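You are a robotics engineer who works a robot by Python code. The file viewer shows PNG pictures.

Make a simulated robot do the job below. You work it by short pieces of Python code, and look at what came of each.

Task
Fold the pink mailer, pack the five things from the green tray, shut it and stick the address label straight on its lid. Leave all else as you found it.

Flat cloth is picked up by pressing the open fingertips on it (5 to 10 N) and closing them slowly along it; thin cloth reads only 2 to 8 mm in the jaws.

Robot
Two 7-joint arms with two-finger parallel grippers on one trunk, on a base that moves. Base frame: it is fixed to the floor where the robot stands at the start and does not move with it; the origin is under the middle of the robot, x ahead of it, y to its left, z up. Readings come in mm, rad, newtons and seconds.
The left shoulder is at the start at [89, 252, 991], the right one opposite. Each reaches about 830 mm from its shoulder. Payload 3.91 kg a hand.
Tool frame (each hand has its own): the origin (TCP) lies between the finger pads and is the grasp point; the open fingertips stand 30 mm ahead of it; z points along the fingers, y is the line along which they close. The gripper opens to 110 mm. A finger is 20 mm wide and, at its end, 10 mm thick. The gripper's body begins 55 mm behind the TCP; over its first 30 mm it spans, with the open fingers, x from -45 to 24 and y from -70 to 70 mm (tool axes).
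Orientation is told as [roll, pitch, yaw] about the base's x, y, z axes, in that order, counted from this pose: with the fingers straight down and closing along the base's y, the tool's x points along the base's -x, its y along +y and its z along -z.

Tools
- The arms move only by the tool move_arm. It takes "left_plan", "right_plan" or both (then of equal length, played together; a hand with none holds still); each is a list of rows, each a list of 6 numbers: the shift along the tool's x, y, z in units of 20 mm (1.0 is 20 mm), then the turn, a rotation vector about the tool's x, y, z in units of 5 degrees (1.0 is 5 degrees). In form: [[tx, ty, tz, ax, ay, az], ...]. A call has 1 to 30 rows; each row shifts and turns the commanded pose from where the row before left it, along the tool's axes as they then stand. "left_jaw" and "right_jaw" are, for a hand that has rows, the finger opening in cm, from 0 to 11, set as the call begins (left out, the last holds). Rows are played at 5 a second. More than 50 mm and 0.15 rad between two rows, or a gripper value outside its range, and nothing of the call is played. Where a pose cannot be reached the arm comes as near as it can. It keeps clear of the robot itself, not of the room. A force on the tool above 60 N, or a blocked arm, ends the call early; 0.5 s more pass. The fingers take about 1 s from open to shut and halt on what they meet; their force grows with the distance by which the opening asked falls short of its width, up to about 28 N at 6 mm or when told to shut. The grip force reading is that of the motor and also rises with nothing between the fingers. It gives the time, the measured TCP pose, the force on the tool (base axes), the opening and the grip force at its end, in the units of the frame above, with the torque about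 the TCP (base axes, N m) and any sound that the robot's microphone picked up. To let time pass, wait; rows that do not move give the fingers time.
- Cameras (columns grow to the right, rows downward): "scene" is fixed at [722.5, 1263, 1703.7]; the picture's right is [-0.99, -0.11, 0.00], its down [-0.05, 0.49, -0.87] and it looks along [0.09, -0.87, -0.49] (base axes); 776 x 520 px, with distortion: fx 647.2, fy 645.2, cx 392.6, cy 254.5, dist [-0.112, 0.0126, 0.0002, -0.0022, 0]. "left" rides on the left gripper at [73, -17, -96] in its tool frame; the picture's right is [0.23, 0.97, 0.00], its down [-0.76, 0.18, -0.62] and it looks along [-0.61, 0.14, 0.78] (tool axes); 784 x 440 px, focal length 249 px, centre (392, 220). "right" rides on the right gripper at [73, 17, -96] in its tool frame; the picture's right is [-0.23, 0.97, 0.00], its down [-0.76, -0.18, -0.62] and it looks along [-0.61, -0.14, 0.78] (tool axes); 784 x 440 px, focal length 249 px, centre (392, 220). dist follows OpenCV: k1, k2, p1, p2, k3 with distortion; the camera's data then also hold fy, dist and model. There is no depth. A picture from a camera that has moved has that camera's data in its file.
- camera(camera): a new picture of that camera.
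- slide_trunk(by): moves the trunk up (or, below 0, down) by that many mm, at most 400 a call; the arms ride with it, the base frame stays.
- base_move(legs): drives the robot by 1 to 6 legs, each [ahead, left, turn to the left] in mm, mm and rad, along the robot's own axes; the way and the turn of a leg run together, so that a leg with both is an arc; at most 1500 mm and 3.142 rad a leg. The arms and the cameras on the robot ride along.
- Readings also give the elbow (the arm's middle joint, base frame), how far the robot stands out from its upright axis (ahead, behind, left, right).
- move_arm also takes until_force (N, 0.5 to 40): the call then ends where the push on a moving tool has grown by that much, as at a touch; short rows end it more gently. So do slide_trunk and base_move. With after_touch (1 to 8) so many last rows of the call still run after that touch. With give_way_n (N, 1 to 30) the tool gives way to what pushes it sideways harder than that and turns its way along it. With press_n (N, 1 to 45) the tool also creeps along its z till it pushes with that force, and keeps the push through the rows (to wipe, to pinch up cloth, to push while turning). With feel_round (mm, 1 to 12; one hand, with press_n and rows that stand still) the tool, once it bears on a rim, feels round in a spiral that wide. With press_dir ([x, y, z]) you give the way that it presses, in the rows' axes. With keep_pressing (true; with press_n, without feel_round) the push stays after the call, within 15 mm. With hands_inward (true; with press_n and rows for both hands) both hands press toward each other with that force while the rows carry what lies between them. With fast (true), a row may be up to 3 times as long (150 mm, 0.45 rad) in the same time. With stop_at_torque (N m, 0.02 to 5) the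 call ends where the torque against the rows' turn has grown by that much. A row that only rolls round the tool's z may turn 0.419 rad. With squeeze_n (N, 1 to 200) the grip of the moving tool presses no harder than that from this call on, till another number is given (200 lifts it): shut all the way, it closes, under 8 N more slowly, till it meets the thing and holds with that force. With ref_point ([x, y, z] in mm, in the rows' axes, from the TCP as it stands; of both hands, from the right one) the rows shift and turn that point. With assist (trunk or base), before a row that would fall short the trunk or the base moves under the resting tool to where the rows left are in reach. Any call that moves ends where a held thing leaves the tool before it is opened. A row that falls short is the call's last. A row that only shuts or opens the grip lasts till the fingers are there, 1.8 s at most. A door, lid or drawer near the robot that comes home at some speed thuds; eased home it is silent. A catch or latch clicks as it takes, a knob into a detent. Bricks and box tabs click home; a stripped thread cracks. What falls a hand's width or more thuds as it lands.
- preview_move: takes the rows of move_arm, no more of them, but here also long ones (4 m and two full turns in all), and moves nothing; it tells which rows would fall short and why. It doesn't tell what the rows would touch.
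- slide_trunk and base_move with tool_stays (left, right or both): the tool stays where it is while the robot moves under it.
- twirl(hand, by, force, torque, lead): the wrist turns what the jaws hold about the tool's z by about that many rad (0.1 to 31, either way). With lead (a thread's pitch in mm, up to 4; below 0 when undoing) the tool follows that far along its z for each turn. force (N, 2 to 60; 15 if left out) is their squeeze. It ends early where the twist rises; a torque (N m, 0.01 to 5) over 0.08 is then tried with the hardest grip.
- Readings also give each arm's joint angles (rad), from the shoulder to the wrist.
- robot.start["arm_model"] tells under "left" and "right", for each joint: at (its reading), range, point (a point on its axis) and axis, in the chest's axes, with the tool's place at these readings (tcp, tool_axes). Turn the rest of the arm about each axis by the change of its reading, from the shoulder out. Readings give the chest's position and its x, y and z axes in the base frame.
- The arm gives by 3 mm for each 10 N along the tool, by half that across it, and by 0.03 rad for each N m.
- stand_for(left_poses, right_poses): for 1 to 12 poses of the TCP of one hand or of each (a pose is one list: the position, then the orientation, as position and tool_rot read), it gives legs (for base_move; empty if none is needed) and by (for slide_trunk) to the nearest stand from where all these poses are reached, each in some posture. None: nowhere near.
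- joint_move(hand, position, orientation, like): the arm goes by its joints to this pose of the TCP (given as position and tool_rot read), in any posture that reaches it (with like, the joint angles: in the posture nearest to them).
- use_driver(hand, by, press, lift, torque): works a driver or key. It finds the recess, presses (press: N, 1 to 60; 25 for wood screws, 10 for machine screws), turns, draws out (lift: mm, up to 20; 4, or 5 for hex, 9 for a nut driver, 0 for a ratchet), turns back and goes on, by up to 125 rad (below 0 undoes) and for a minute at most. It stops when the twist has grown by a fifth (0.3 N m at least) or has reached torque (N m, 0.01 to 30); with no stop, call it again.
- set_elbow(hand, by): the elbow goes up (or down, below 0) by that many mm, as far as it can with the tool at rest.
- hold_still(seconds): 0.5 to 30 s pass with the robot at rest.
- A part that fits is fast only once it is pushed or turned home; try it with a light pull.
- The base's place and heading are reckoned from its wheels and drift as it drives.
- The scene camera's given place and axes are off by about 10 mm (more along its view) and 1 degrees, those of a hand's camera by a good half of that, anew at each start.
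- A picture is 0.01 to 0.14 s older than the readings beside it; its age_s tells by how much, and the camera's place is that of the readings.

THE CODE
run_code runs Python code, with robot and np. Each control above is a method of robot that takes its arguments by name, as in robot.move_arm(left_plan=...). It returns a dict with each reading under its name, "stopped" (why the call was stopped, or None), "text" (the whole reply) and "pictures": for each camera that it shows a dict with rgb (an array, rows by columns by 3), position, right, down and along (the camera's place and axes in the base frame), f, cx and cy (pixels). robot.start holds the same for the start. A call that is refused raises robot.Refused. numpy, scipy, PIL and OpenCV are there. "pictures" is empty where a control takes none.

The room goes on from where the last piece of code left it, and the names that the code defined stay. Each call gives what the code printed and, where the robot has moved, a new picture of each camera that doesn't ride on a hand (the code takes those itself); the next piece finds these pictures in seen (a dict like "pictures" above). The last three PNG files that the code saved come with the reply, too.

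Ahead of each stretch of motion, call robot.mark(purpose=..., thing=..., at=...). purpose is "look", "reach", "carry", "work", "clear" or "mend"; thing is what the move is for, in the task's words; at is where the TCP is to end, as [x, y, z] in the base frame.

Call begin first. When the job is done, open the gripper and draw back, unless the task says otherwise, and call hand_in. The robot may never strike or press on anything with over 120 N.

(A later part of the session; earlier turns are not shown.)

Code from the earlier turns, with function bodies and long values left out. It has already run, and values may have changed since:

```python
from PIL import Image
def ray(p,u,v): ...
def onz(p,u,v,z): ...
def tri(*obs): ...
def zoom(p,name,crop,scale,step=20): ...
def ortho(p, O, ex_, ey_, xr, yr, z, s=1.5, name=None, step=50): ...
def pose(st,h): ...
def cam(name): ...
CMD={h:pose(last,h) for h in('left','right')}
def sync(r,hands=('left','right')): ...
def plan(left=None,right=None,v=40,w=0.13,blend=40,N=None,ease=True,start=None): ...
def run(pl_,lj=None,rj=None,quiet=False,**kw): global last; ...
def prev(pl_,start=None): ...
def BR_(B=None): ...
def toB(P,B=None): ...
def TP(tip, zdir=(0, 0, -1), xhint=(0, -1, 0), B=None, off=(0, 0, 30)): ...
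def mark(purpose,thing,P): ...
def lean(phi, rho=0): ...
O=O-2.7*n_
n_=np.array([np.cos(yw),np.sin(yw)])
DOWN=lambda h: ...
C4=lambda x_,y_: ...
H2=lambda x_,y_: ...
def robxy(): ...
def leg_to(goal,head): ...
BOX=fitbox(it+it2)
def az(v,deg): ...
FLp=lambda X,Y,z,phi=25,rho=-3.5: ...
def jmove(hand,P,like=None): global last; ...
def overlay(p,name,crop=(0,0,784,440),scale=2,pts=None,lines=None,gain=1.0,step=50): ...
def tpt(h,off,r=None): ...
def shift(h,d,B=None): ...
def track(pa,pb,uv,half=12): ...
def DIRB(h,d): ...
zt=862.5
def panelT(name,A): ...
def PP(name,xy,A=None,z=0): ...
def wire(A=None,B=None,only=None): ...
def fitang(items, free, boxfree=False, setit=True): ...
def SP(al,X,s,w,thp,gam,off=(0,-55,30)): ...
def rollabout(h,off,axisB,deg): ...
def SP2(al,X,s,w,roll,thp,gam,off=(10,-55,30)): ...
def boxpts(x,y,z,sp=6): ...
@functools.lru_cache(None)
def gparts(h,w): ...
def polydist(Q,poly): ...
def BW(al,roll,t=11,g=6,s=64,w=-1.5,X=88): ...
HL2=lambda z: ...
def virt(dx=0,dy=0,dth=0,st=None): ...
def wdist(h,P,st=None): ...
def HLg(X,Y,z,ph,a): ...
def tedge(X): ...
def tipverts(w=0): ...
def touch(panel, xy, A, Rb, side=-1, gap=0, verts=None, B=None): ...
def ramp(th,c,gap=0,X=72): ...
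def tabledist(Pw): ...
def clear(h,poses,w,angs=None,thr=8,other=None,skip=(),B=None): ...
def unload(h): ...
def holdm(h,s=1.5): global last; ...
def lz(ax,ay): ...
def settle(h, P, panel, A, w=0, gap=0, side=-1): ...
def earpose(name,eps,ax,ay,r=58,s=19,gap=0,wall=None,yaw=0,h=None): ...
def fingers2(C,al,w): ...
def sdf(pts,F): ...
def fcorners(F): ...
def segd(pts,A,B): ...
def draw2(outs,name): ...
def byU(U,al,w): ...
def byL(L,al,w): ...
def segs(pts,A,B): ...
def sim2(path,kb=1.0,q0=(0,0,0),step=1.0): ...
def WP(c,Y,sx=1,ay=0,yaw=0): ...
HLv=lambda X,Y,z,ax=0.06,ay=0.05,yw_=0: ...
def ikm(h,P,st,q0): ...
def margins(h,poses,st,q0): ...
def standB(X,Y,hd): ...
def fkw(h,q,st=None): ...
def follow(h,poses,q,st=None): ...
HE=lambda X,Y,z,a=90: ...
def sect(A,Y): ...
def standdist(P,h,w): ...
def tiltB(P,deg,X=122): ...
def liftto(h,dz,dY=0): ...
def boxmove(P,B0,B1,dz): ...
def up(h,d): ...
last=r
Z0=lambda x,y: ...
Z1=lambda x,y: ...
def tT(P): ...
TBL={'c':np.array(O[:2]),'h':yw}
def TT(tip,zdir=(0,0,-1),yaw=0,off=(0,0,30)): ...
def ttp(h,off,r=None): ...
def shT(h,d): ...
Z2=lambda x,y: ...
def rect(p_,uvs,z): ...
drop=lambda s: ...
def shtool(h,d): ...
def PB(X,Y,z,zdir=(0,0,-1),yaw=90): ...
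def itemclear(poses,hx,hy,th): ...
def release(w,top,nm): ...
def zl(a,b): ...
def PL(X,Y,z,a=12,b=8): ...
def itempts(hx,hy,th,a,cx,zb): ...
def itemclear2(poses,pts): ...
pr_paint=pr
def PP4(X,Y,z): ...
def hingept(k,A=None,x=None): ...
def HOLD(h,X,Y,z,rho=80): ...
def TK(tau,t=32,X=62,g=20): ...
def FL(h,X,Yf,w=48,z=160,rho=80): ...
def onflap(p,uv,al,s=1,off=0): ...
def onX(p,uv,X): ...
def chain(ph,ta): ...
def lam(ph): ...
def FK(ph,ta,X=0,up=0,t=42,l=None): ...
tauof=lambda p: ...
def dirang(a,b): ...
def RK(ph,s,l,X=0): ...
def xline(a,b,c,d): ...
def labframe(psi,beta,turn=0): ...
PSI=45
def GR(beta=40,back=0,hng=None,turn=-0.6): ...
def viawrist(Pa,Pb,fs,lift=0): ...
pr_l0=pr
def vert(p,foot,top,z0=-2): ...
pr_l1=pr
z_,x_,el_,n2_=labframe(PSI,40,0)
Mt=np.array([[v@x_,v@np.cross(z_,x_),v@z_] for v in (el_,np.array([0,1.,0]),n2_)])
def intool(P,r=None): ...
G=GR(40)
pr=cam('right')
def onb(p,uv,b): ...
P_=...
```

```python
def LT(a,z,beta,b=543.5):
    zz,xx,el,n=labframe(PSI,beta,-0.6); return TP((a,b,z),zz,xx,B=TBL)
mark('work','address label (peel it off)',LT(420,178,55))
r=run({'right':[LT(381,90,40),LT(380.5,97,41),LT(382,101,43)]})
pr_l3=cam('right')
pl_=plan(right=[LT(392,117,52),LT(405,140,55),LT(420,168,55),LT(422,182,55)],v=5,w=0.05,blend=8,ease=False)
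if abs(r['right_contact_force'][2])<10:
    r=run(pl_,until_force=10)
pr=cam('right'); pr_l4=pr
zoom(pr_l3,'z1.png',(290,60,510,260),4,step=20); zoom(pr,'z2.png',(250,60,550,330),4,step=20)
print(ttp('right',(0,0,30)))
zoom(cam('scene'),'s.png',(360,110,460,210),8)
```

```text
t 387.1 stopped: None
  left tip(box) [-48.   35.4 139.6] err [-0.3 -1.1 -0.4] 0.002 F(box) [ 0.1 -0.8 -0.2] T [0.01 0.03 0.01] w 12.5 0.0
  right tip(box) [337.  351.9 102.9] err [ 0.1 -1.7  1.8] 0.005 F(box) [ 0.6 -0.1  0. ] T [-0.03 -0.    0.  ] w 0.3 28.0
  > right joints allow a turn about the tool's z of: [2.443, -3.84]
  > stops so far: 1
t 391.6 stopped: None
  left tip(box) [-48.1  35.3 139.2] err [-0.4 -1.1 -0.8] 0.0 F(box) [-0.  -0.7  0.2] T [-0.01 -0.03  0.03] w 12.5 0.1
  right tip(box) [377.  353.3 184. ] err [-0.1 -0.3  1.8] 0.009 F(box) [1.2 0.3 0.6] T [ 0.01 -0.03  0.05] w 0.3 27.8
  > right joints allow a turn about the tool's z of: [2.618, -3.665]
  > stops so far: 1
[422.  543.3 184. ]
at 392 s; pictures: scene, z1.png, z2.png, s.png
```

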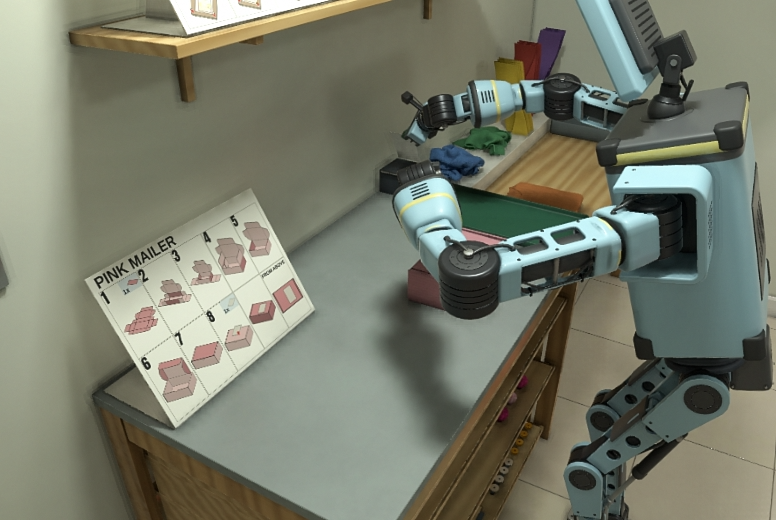

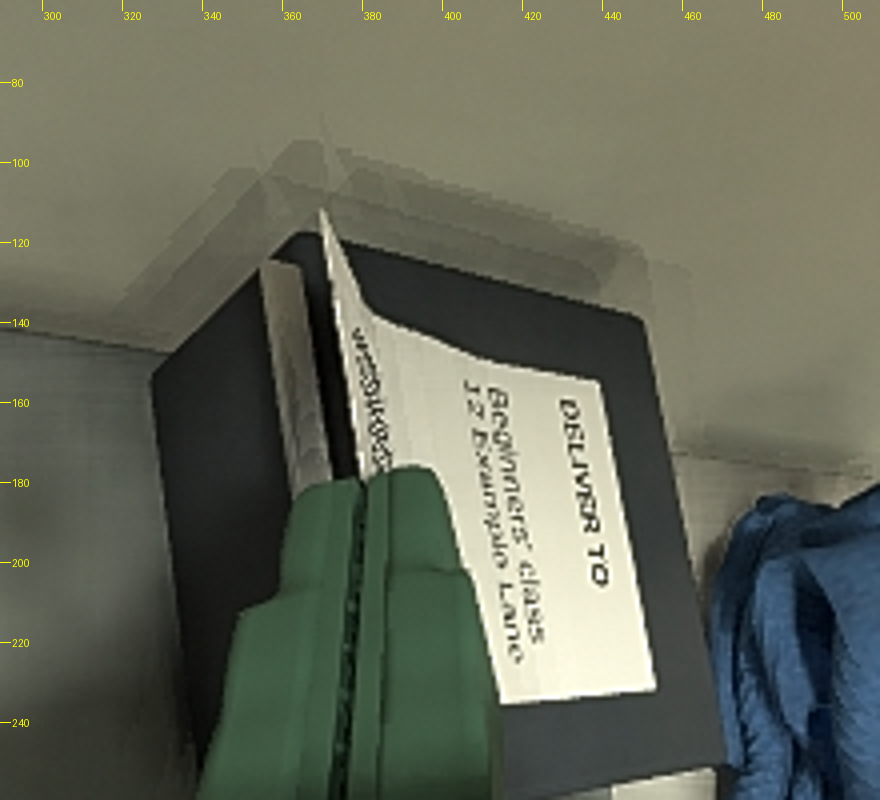

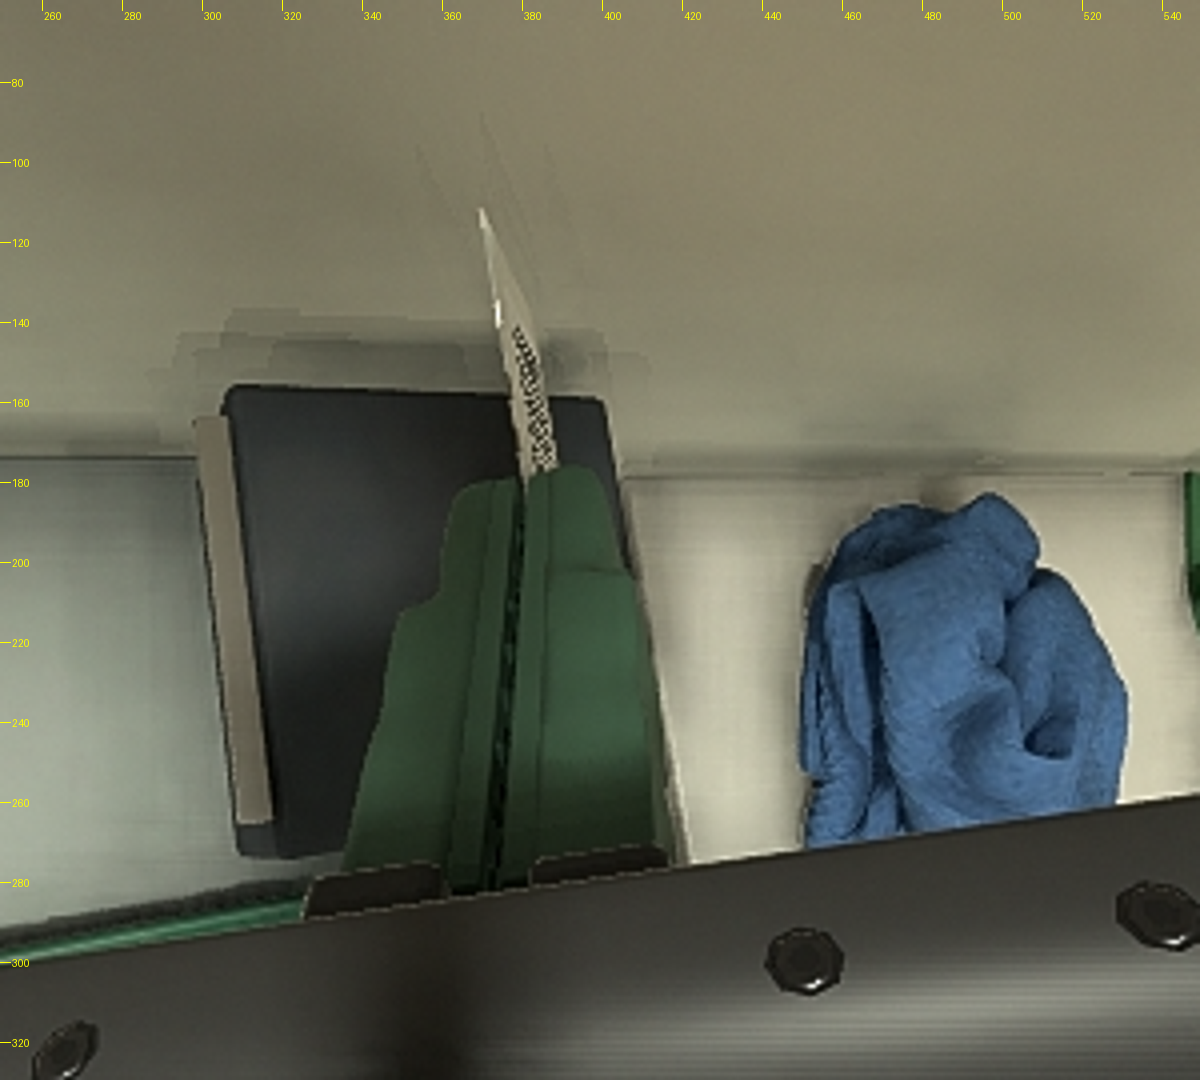

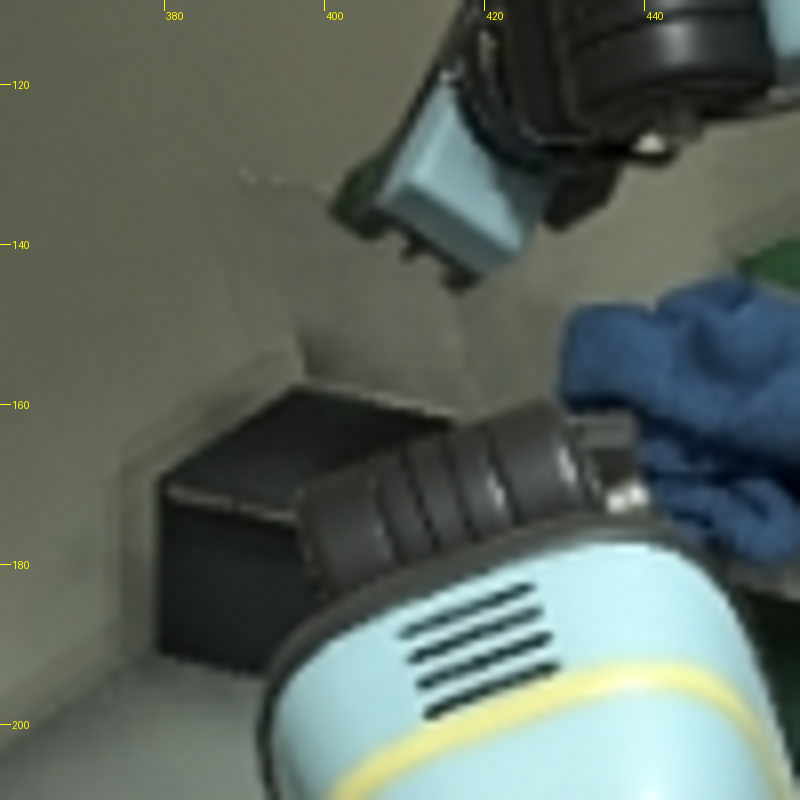

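```python
pl=cam('left'); pl_b=pl
ob=lambda p,name,z,s=4,xr=(-135,135),yr=(-100,100): ortho(p,BOX['c'],BR_()[:2,0],BR_()[:2,1],xr,yr,zt+z,s=s,name=name,step=20)
ob(pl,'o1.png',80,5)
def LP(Y,z,beta,X=30.3,yaw=0):
    zz,xx,el,n=labframe(PSI,beta,90+yaw); return TP((X,Y,z),zz,xx)
Ph=LP(-24,166,35); Pf=LP(-45,97,38)
sync(last,['right'])
W=viawrist(CMD['right'],Ph,(0.25,0.5,0.75),25)+[Ph]
print([tT(P[0]+30*P[1][:,2]).round(0).tolist() for P in W])
pl_=plan(right=W,v=36,w=0.11,blend=25); prev({'right':pl_['right']+[LP(-36,135,30),Pf]})
print([wdist('right',P) for P in pl_['right'][::2]+[Pf]])
print(np.round(follow('right',pl_['right']+[Pf],np.array(last['right_joint angles']))[::3],2))
clear('right',plan(right=W,v=10,w=0.04,blend=25)['right'],0,thr=15,other=('left',CMD['left'],12))
PLp=TP((14,35,80),lean(0,35),(1,0,0),off=(-10,0,30))
for P in (Pf,LP(-47,92,38),LP(-45,100,30)): clear('right',[P],0,thr=15,other=('left',PLp,12))
clear('right',[Pf],16,thr=15,other=('left',PLp,12))
```

```text
[[338.0, 488.0, 204.0], [244.0, 407.0, 210.0], [153.0, 299.0, 196.0], [75.0, 166.0, 166.0]]
19 rows: every row is in reach
[590, 545, 503, 460, 420, 381, 348, 318, 301, 311]
[[ 2.05  0.35 -1.93  1.01 -2.29  1.06  0.67]
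 [ 2.12  0.49 -1.95  1.42 -2.44  1.01  0.72]
 [ 2.16  0.57 -1.96  1.74 -2.59  0.97  0.71]
 [ 2.16  0.6  -1.97  1.99 -2.74  0.92  0.69]
 [ 2.05  0.6  -1.88  2.19 -2.86  0.92  0.55]
 [ 1.61  0.59 -1.54  2.34 -2.86  0.99  0.07]]
   right clear | n 51
   right f-tip/lid 13.9 [0-0]; body/front 13.2 [0-0]; body/outR 13.2 [0-0]; body/stripR 14.6 [0-0] | n 1
   right f-tip/lid 9.0 [0-0]; f-/lid 13.0 [0-0]; body/front 11.9 [0-0]; body/efR 14.9 [0-0]; body/outR 11.9 [0-0]; body/stripR 13.1 [0-0] | n 1
   right body/front 9.4 [0-0]; body/efR 11.8 [0-0]; body/outR 9.8 [0-0]; body/stripR 11.5 [0-0] | n 1
   right f-tip/lid 7.8 [0-0]; f-/front 14.9 [0-0]; f-/lid 11.8 [0-0]; f-/tuck 14.6 [0-0]; body/front 13.2 [0-0]; body/outR 13.2 [0-0]; body/stripR 14.6 [0-0] | n 1
at 392 s; pictures: scene, o1.png
```

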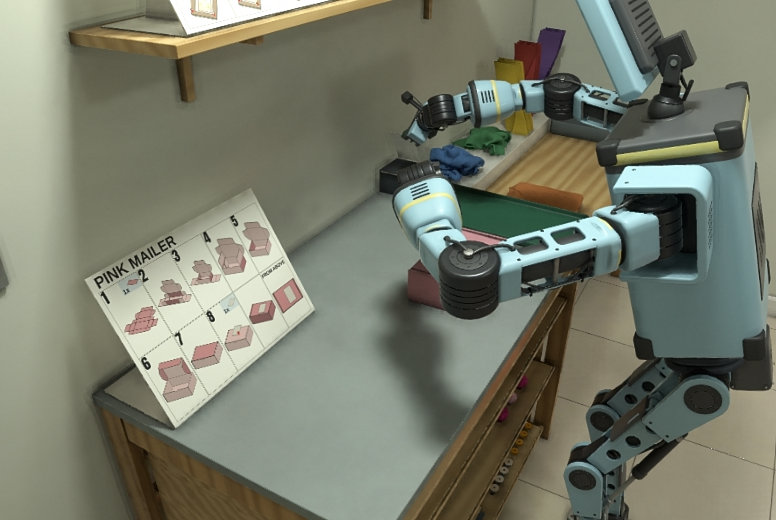

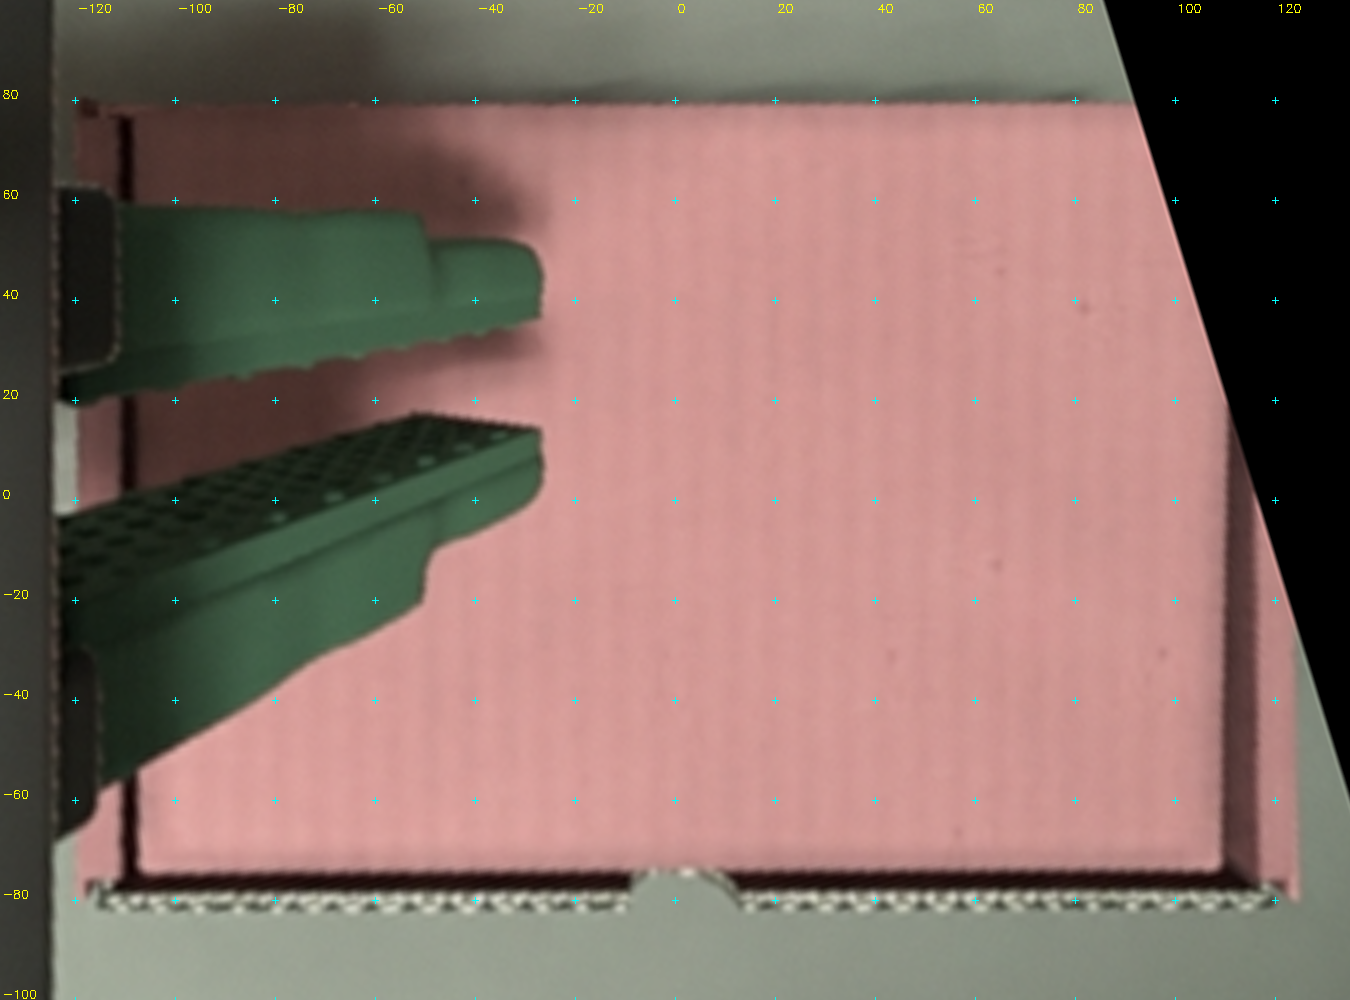

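```python
Ph=LP(-24,168,35,X=32)
W=viawrist(CMD['right'],Ph,(0.25,0.5,0.75),25)+[Ph]
mark('carry','address label',LP(-45,97,38,X=32))
r=run(plan(right=W,v=36,w=0.11,blend=25))
pl=cam('left'); pr=cam('right'); sc=cam('scene')
Image.fromarray(pl['rgb']).resize((1568,880),Image.BICUBIC).save('l.png')
Image.fromarray(pr['rgb']).resize((1568,880),Image.BICUBIC).save('r.png')
zoom(sc,'s.png',(380,150,560,330),5)
```

```text
t 395.3 stopped: None
  left tip(box) [-48.2  35.3 139.5] err [-0.5 -1.2 -0.5] 0.002 F(box) [-1.1  0.1 -0.7] T [ 0.    0.02 -0.01] w 12.5 0.1
  right tip(box) [ 33.3 -26.3 169.8] err [ 1.3 -2.4  1.7] 0.006 F(box) [-0.2  0.5  0.7] T [ 0.01  0.05 -0.04] w 0.3 28.3
  > right joints allow a turn about the tool's z of: [3.84, -3.142]
  > stops so far: 1
at 395 s; pictures: scene, l.png, r.png, s.png
```

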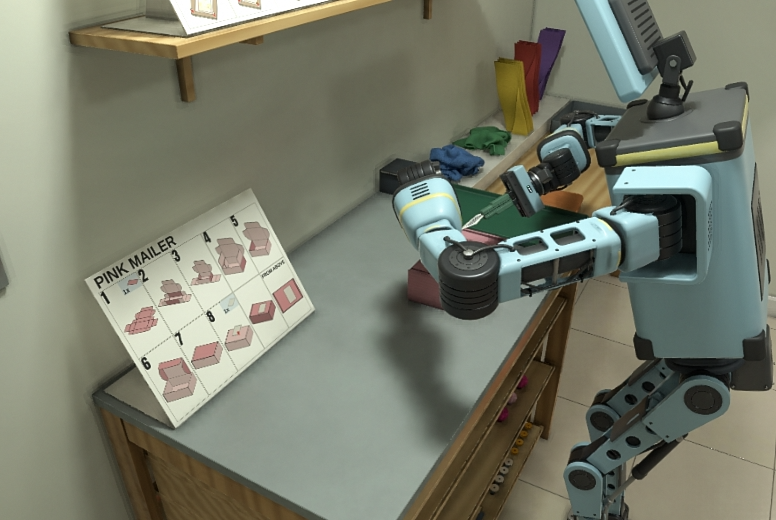

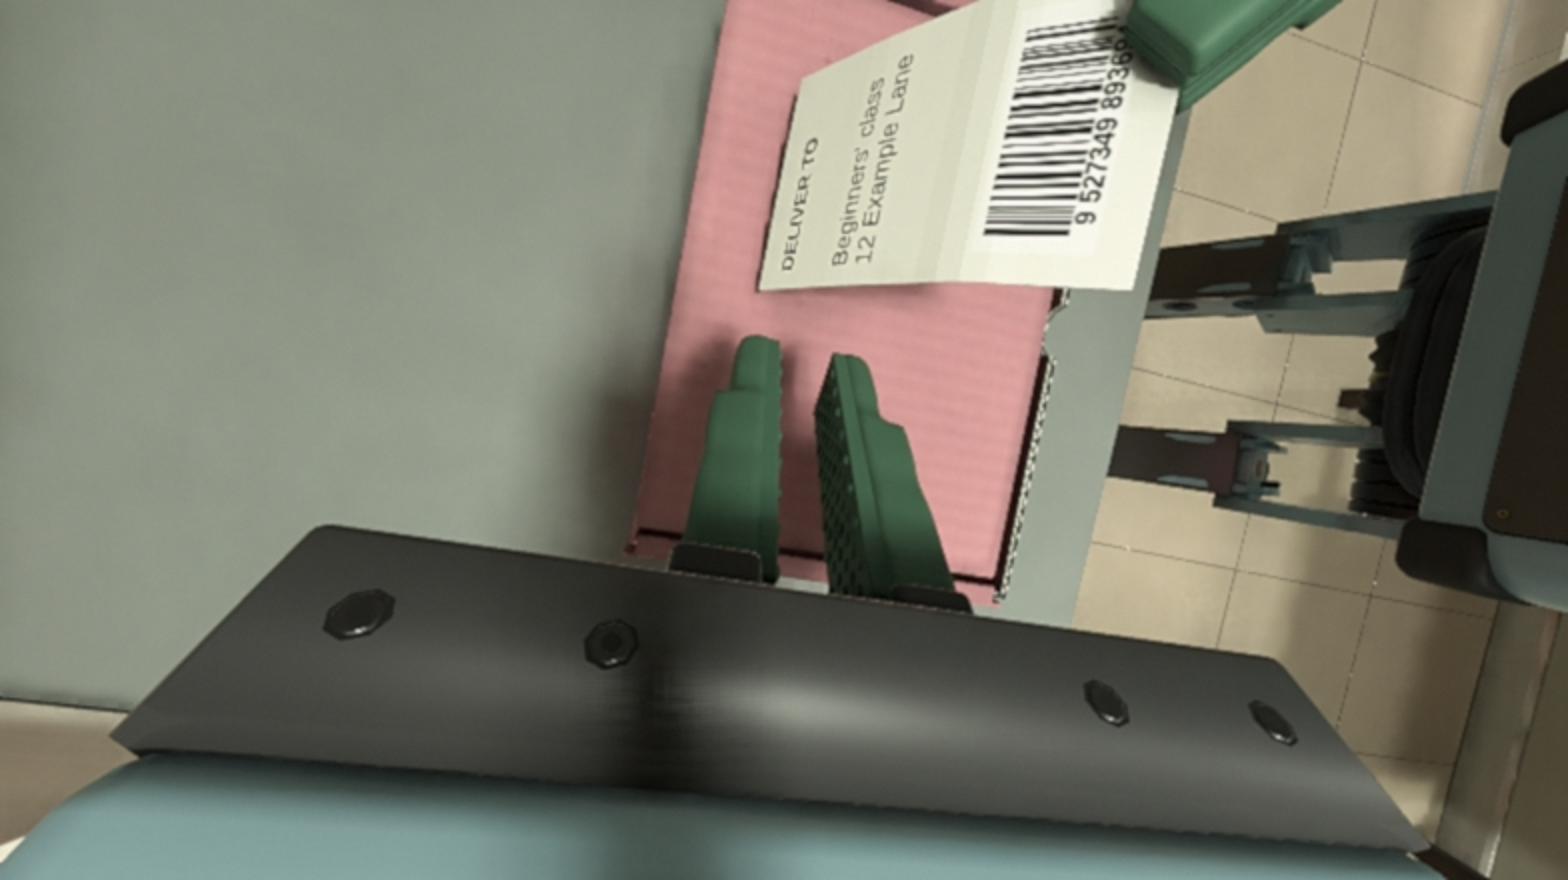

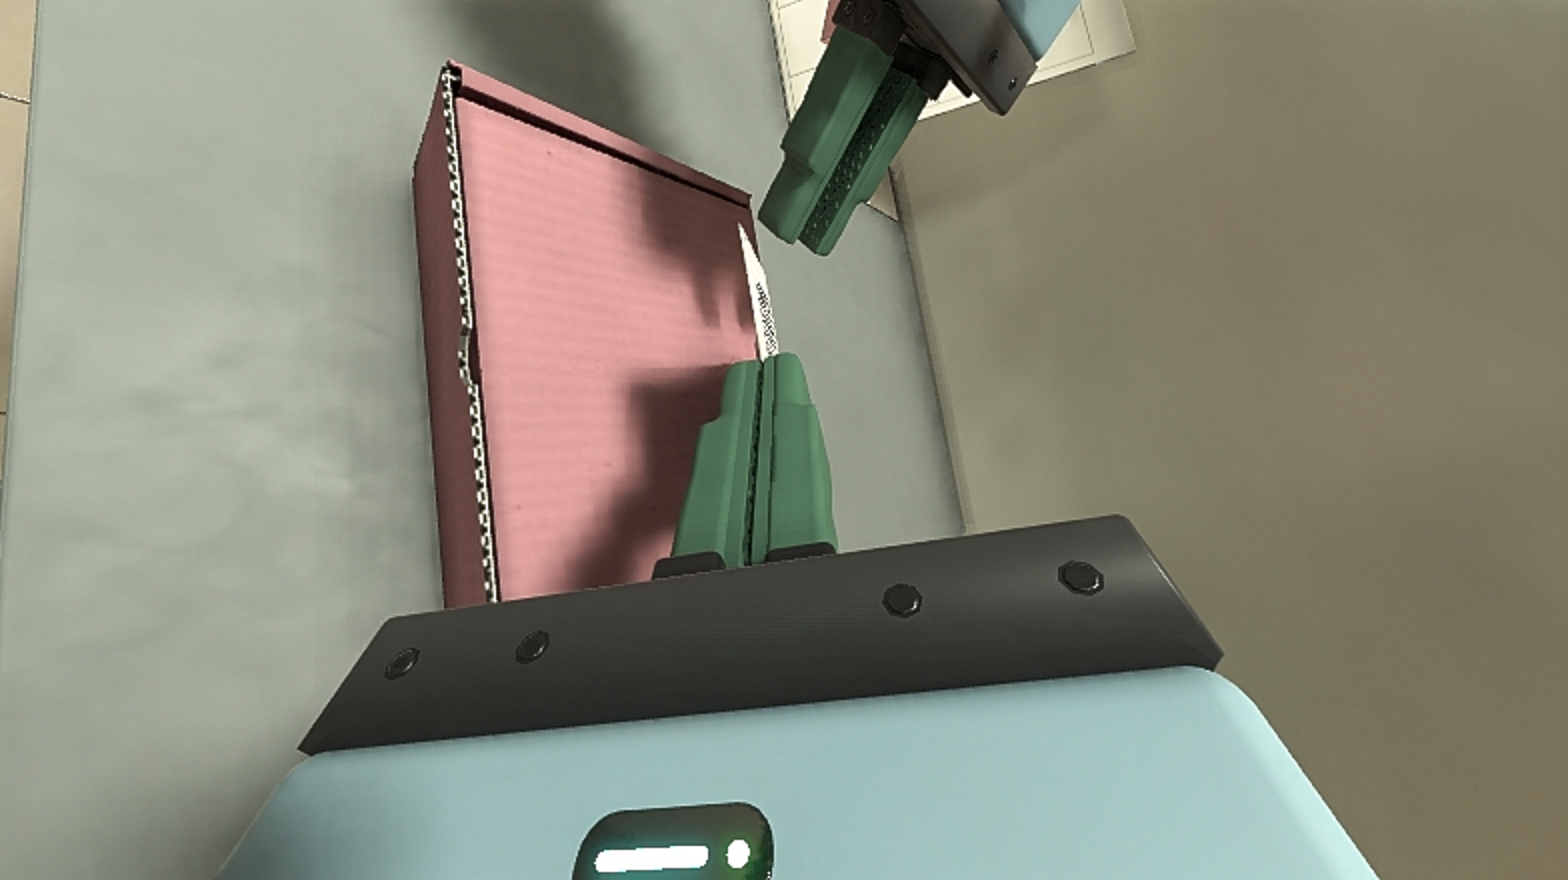

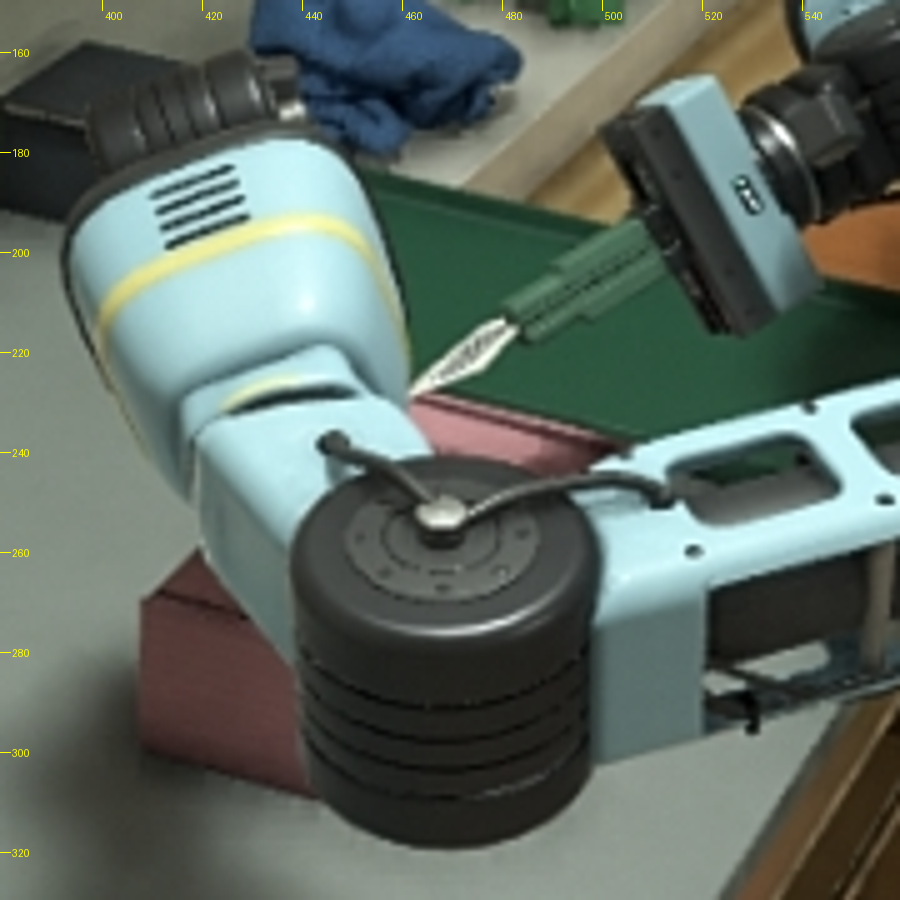

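```python
zoom(pl,'z1.png',(360,0,610,170),6,step=10)
def edge_on(p,a_,b_,wid):
    from scipy.optimize import brentq
    z=brentq(lambda z: np.linalg.norm(onz(p,*a_,zt+z)-onz(p,*b_,zt+z))-wid,30,220)
    A,B=toB(onz(p,*a_,zt+z)),toB(onz(p,*b_,zt+z)); return A.round(1),B.round(1),round(np.degrees(np.arctan2(B[1]-A[1],B[0]-A[0])),2)
for wd in (75,76.2): print(edge_on(pl,(379.8,145.2),(400.3,38.3),wd))
for z in (170,174,178):
    A,B=toB(onz(pl,565.7,144.7,zt+z)),toB(onz(pl,588.2,45,zt+z)); print(z,A.round(1),B.round(1),np.degrees(np.arctan2(B[1]-A[1],B[0]-A[0])).round(2))
P_,e=tri((pl,565.7,144.7),(pr,369.5,111.5)); print('free left corner',toB(P_).round(1),e)
for nm,a_,b_,z in [('back',(318.5,265),(363,0),80),('front',(502,290),(533.5,147),77)]:
    A,B=toB(onz(pl,*a_,zt+z)),toB(onz(pl,*b_,zt+z)); print(nm,A.round(1),B.round(1))
```

```text
(array([-14.1,  48.1,  98.1]), array([60.9, 47.9, 98.1]), np.float64(-0.21))
(array([-13.4,  48. ,  95.3]), array([62.8, 47.7, 95.3]), np.float64(-0.21))
170 [-11.9 -34.2 170. ] [ 34.8 -34.7 170. ] -0.57
174 [-13.6 -30.8 174. ] [ 31.4 -31.3 174. ] -0.57
178 [-15.3 -27.4 178. ] [ 27.9 -27.8 178. ] -0.57
free left corner [-15.3 -30.8 175.2] [1.5310682261846793, 1.5310682261847333]
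back [-110.1   76.8   80. ] [91.9 79.4 80. ]
front [-108.4  -82.    77. ] [ 19.1 -83.2  77. ]
at 395 s; pictures: z1.png
```

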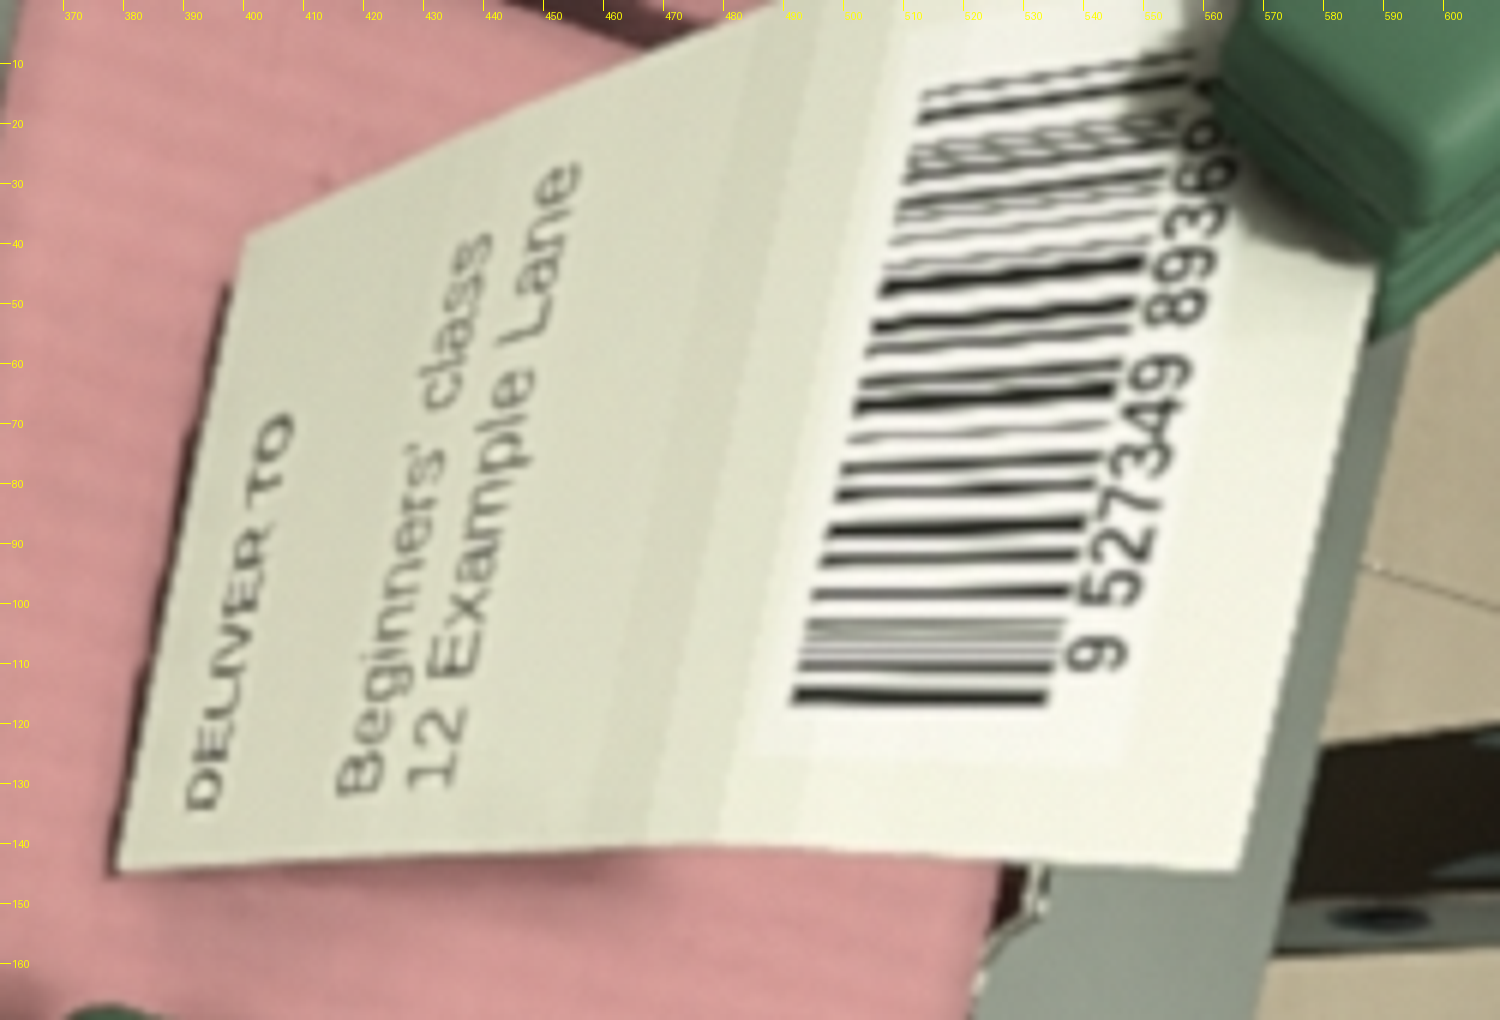

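```python
FE=np.array([56.5,79.3])
def LAY(g,L,beta): 
    g=np.radians(g); return LP(FE[0]-L*np.cos(g),FE[1]+L*np.sin(g),beta,X=29,yaw=0.4)
sync(last,['right'])
W=[LP(-18,160,35,X=29,yaw=0.4),LAY(44.6,104,35),LAY(35,104.2,35),LAY(25,103.6,36),LAY(17,102.6,37),LAY(12,101.2,38),LAY(9.5,100,38)]
pl_=plan(right=W,v=7,w=0.05,blend=4); prev(pl_)
clear('right',pl_['right'],0,thr=12,other=('left',CMD['left'],12))
mark('carry','address label',W[-1])
r=run(pl_,until_force=5)
pl=cam('left'); pr=cam('right')
ob(pl,'o1.png',77.5,5)
Image.fromarray(pr['rgb']).resize((1568,880),Image.BICUBIC).save('r.png')
```

```text
13 rows: every row is in reach
   right body/outR 10.1 [11-12]; body/front 9.6 [12-12]; body/stripR 11.0 [12-12] | n 13
t 399.2 stopped: None
  left tip(box) [-47.9  35.3 139. ] err [-0.2 -1.1 -1. ] 0.0 F(box) [0.  0.7 0.2] T [0.   0.   0.03] w 12.5 0.1
  right tip(box) [ 29.5 -42.8  95.4] err [ 0.6 -0.5 -0.5] 0.006 F(box) [ 1.2 -1.   0.5] T [ 0.01  0.   -0.01] w 0.3 27.7
  > right joints allow a turn about the tool's z of: [1.92, -2.443]
  > stops so far: 1
at 399 s; pictures: scene, o1.png, r.png
```

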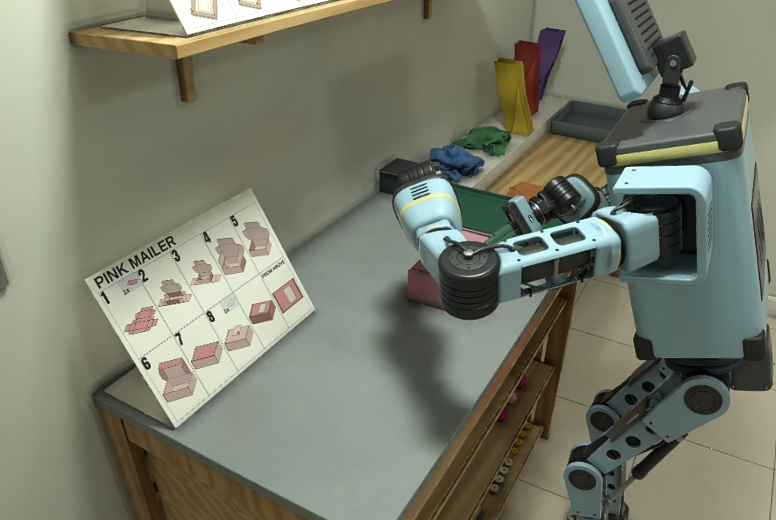

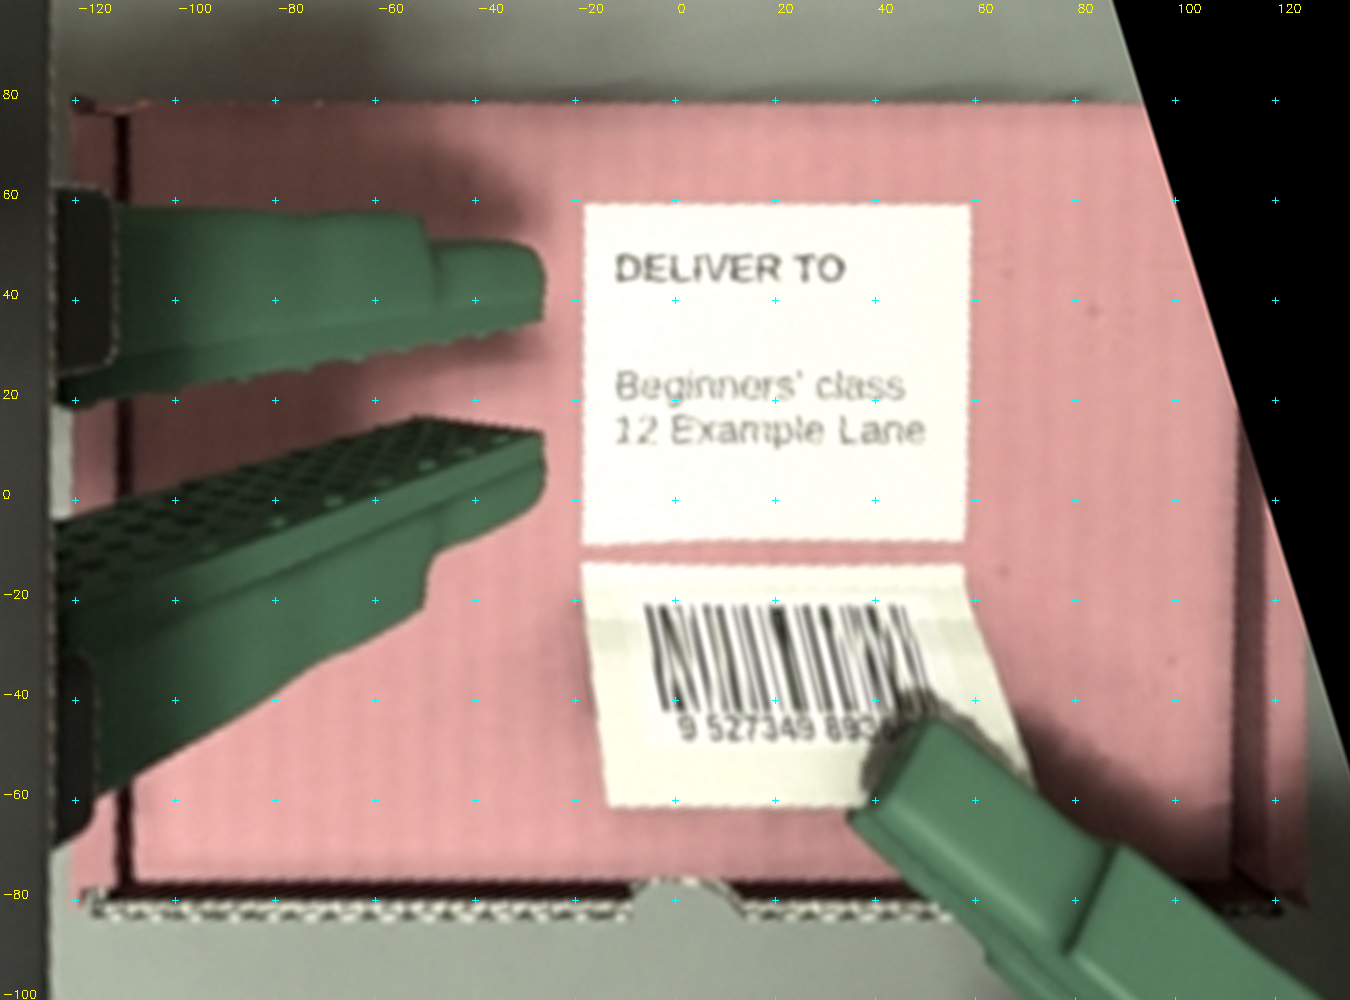

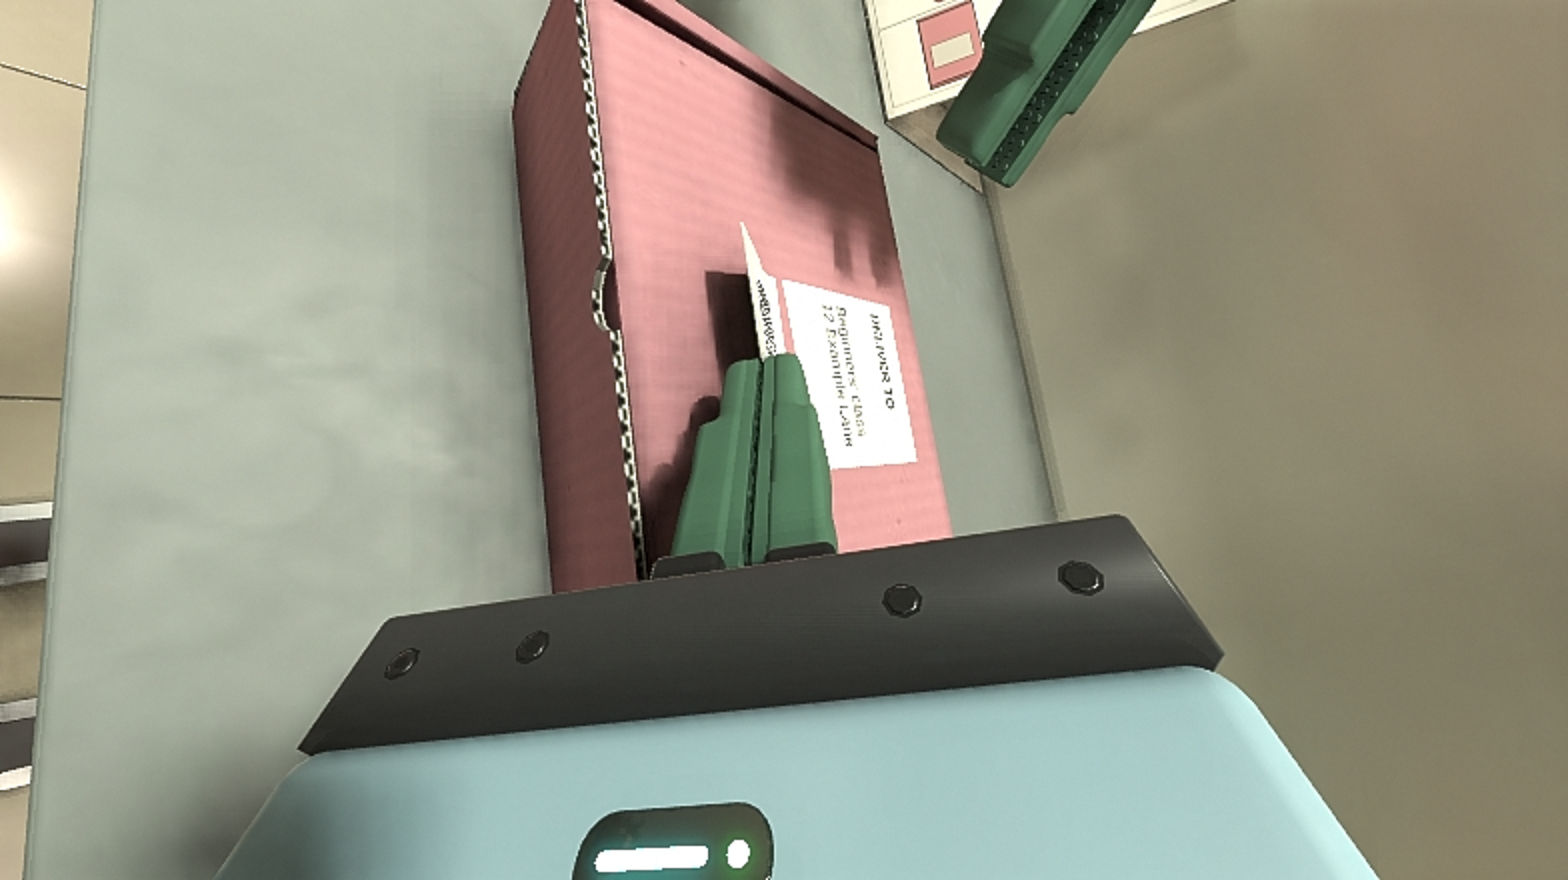

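```python
def PR(X,Y,z,rho=20): return TP((X,Y,z),lean(3,rho),(1,0,0),off=(-10,0,30))
sync(last,['left'])
W=[PR(18,22,96),PR(20,22,84)]
clear('left',plan(left=W+[PR(20,22,78)],v=8,w=0.04,blend=8)['left'],28,thr=14,other=('right',pose(last,'right'),0),skip=('lid',))
mark('work','address label (press it on)',PR(20,22,78))
r=run(plan(left=W,v=22,blend=8),lj=28,quiet=True)
r=run(plan(left=[PR(20,22,72)],v=4,ease=False),until_force=3,quiet=True); print(r['stopped'],tpt('left',(-10,0,30)))
r=run({'left':[CMD['left']]*5},press_n=10,press_dir=DOWN('left'),keep_pressing=True)
pr=cam('right'); Image.fromarray(pr['rgb']).resize((1568,880),Image.BICUBIC).save('r.png')
```

```text
left f+tip/OTHER-15 13.0 [12-14]; f+/OTHER-15 6.4 [12-14] | n 15
stopped in row 3 (left hand): the force on the tool changed by as much as was asked; the commanded pose now lies on the row's line, as far along as the tool got [19.6376 22.1621 77.4458]
t 403.3 stopped: None
  left tip(box) [29.1 21.9 80.7] err [0. 0. 0.] 0.0 F(box) [-1.2  0.6 10.2] T [-0.18  0.05 -0.03] w 27.8 0.1
  right tip(box) [ 29.4 -42.7  95.3] err [ 0.5 -0.6 -0.6] 0.004 F(box) [ 0.3  1.  -0.4] T [0.03 0.07 0.03] w 0.3 28.2
  > left_mean force: [0.07, 1.61, 9.59]
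  > right_mean force: [0.7, -1.01, -0.09]
  > left joints allow a turn about the tool's z of: [2.618, -3.316]
  > stops so far: 1
at 403 s; pictures: scene, r.png
```

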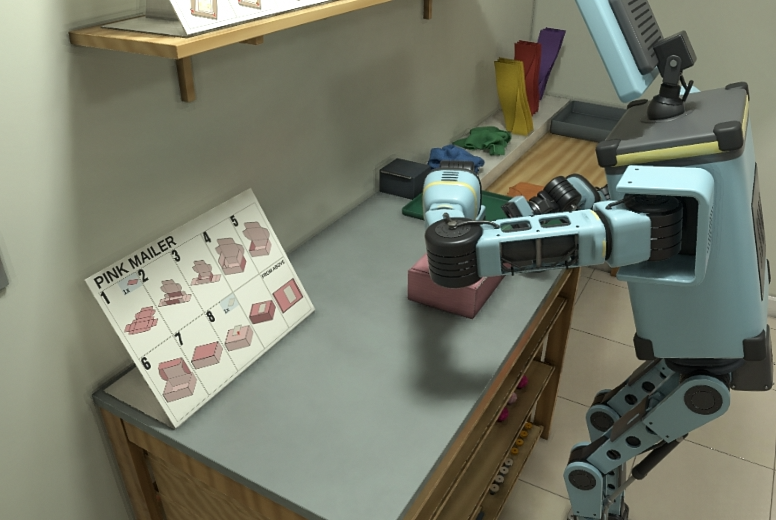

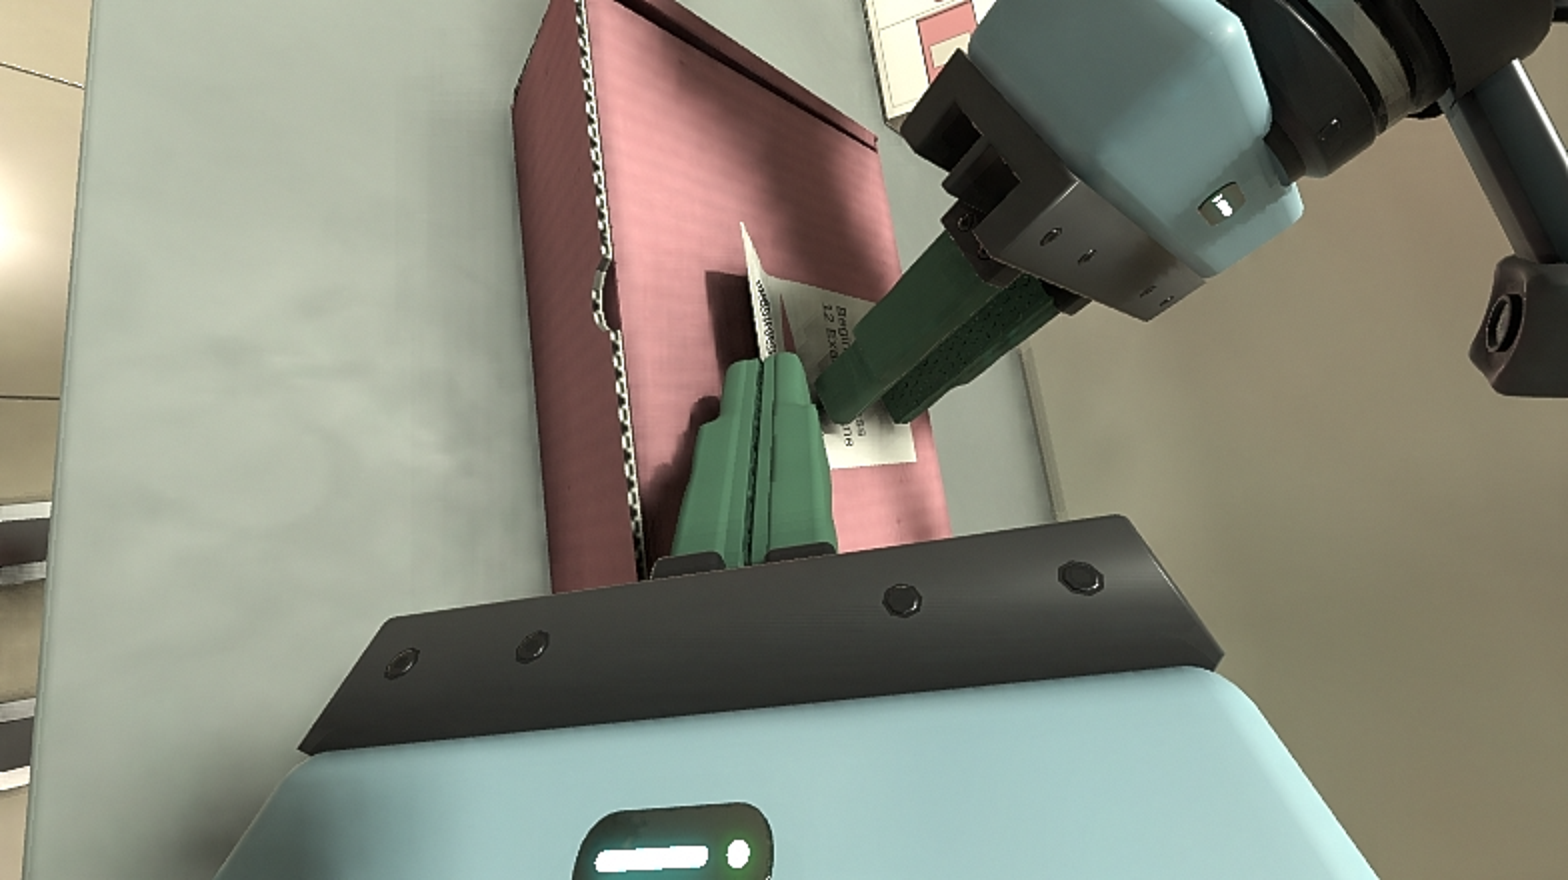

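```python
sync(last,['right'])
Pa=shtool('right',(0,0,-28)); Pb=TP((150,-35,160),(-0.86,0.32,-0.40),(-0.45,-0.2,0.85))
pl_=plan(right=[Pa,Pb],v=24,w=0.11,blend=12); prev(pl_); print([wdist('right',P) for P in pl_['right']])
clear('right',plan(right=[Pa,Pb],v=6,w=0.04,blend=12)['right'],12,thr=12,other=('left',pose(last,'left'),28))
```

```text
8 rows: every row is in reach
[304, 287, 285, 285, 289, 295, 303, 308]
   right f+tip/OTHER-15 5.2 [0-1]; f-tip/lid 8.9 [0-1]; body/outR 11.9 [0-0] | n 26
at 403 s; pictures: scene
```

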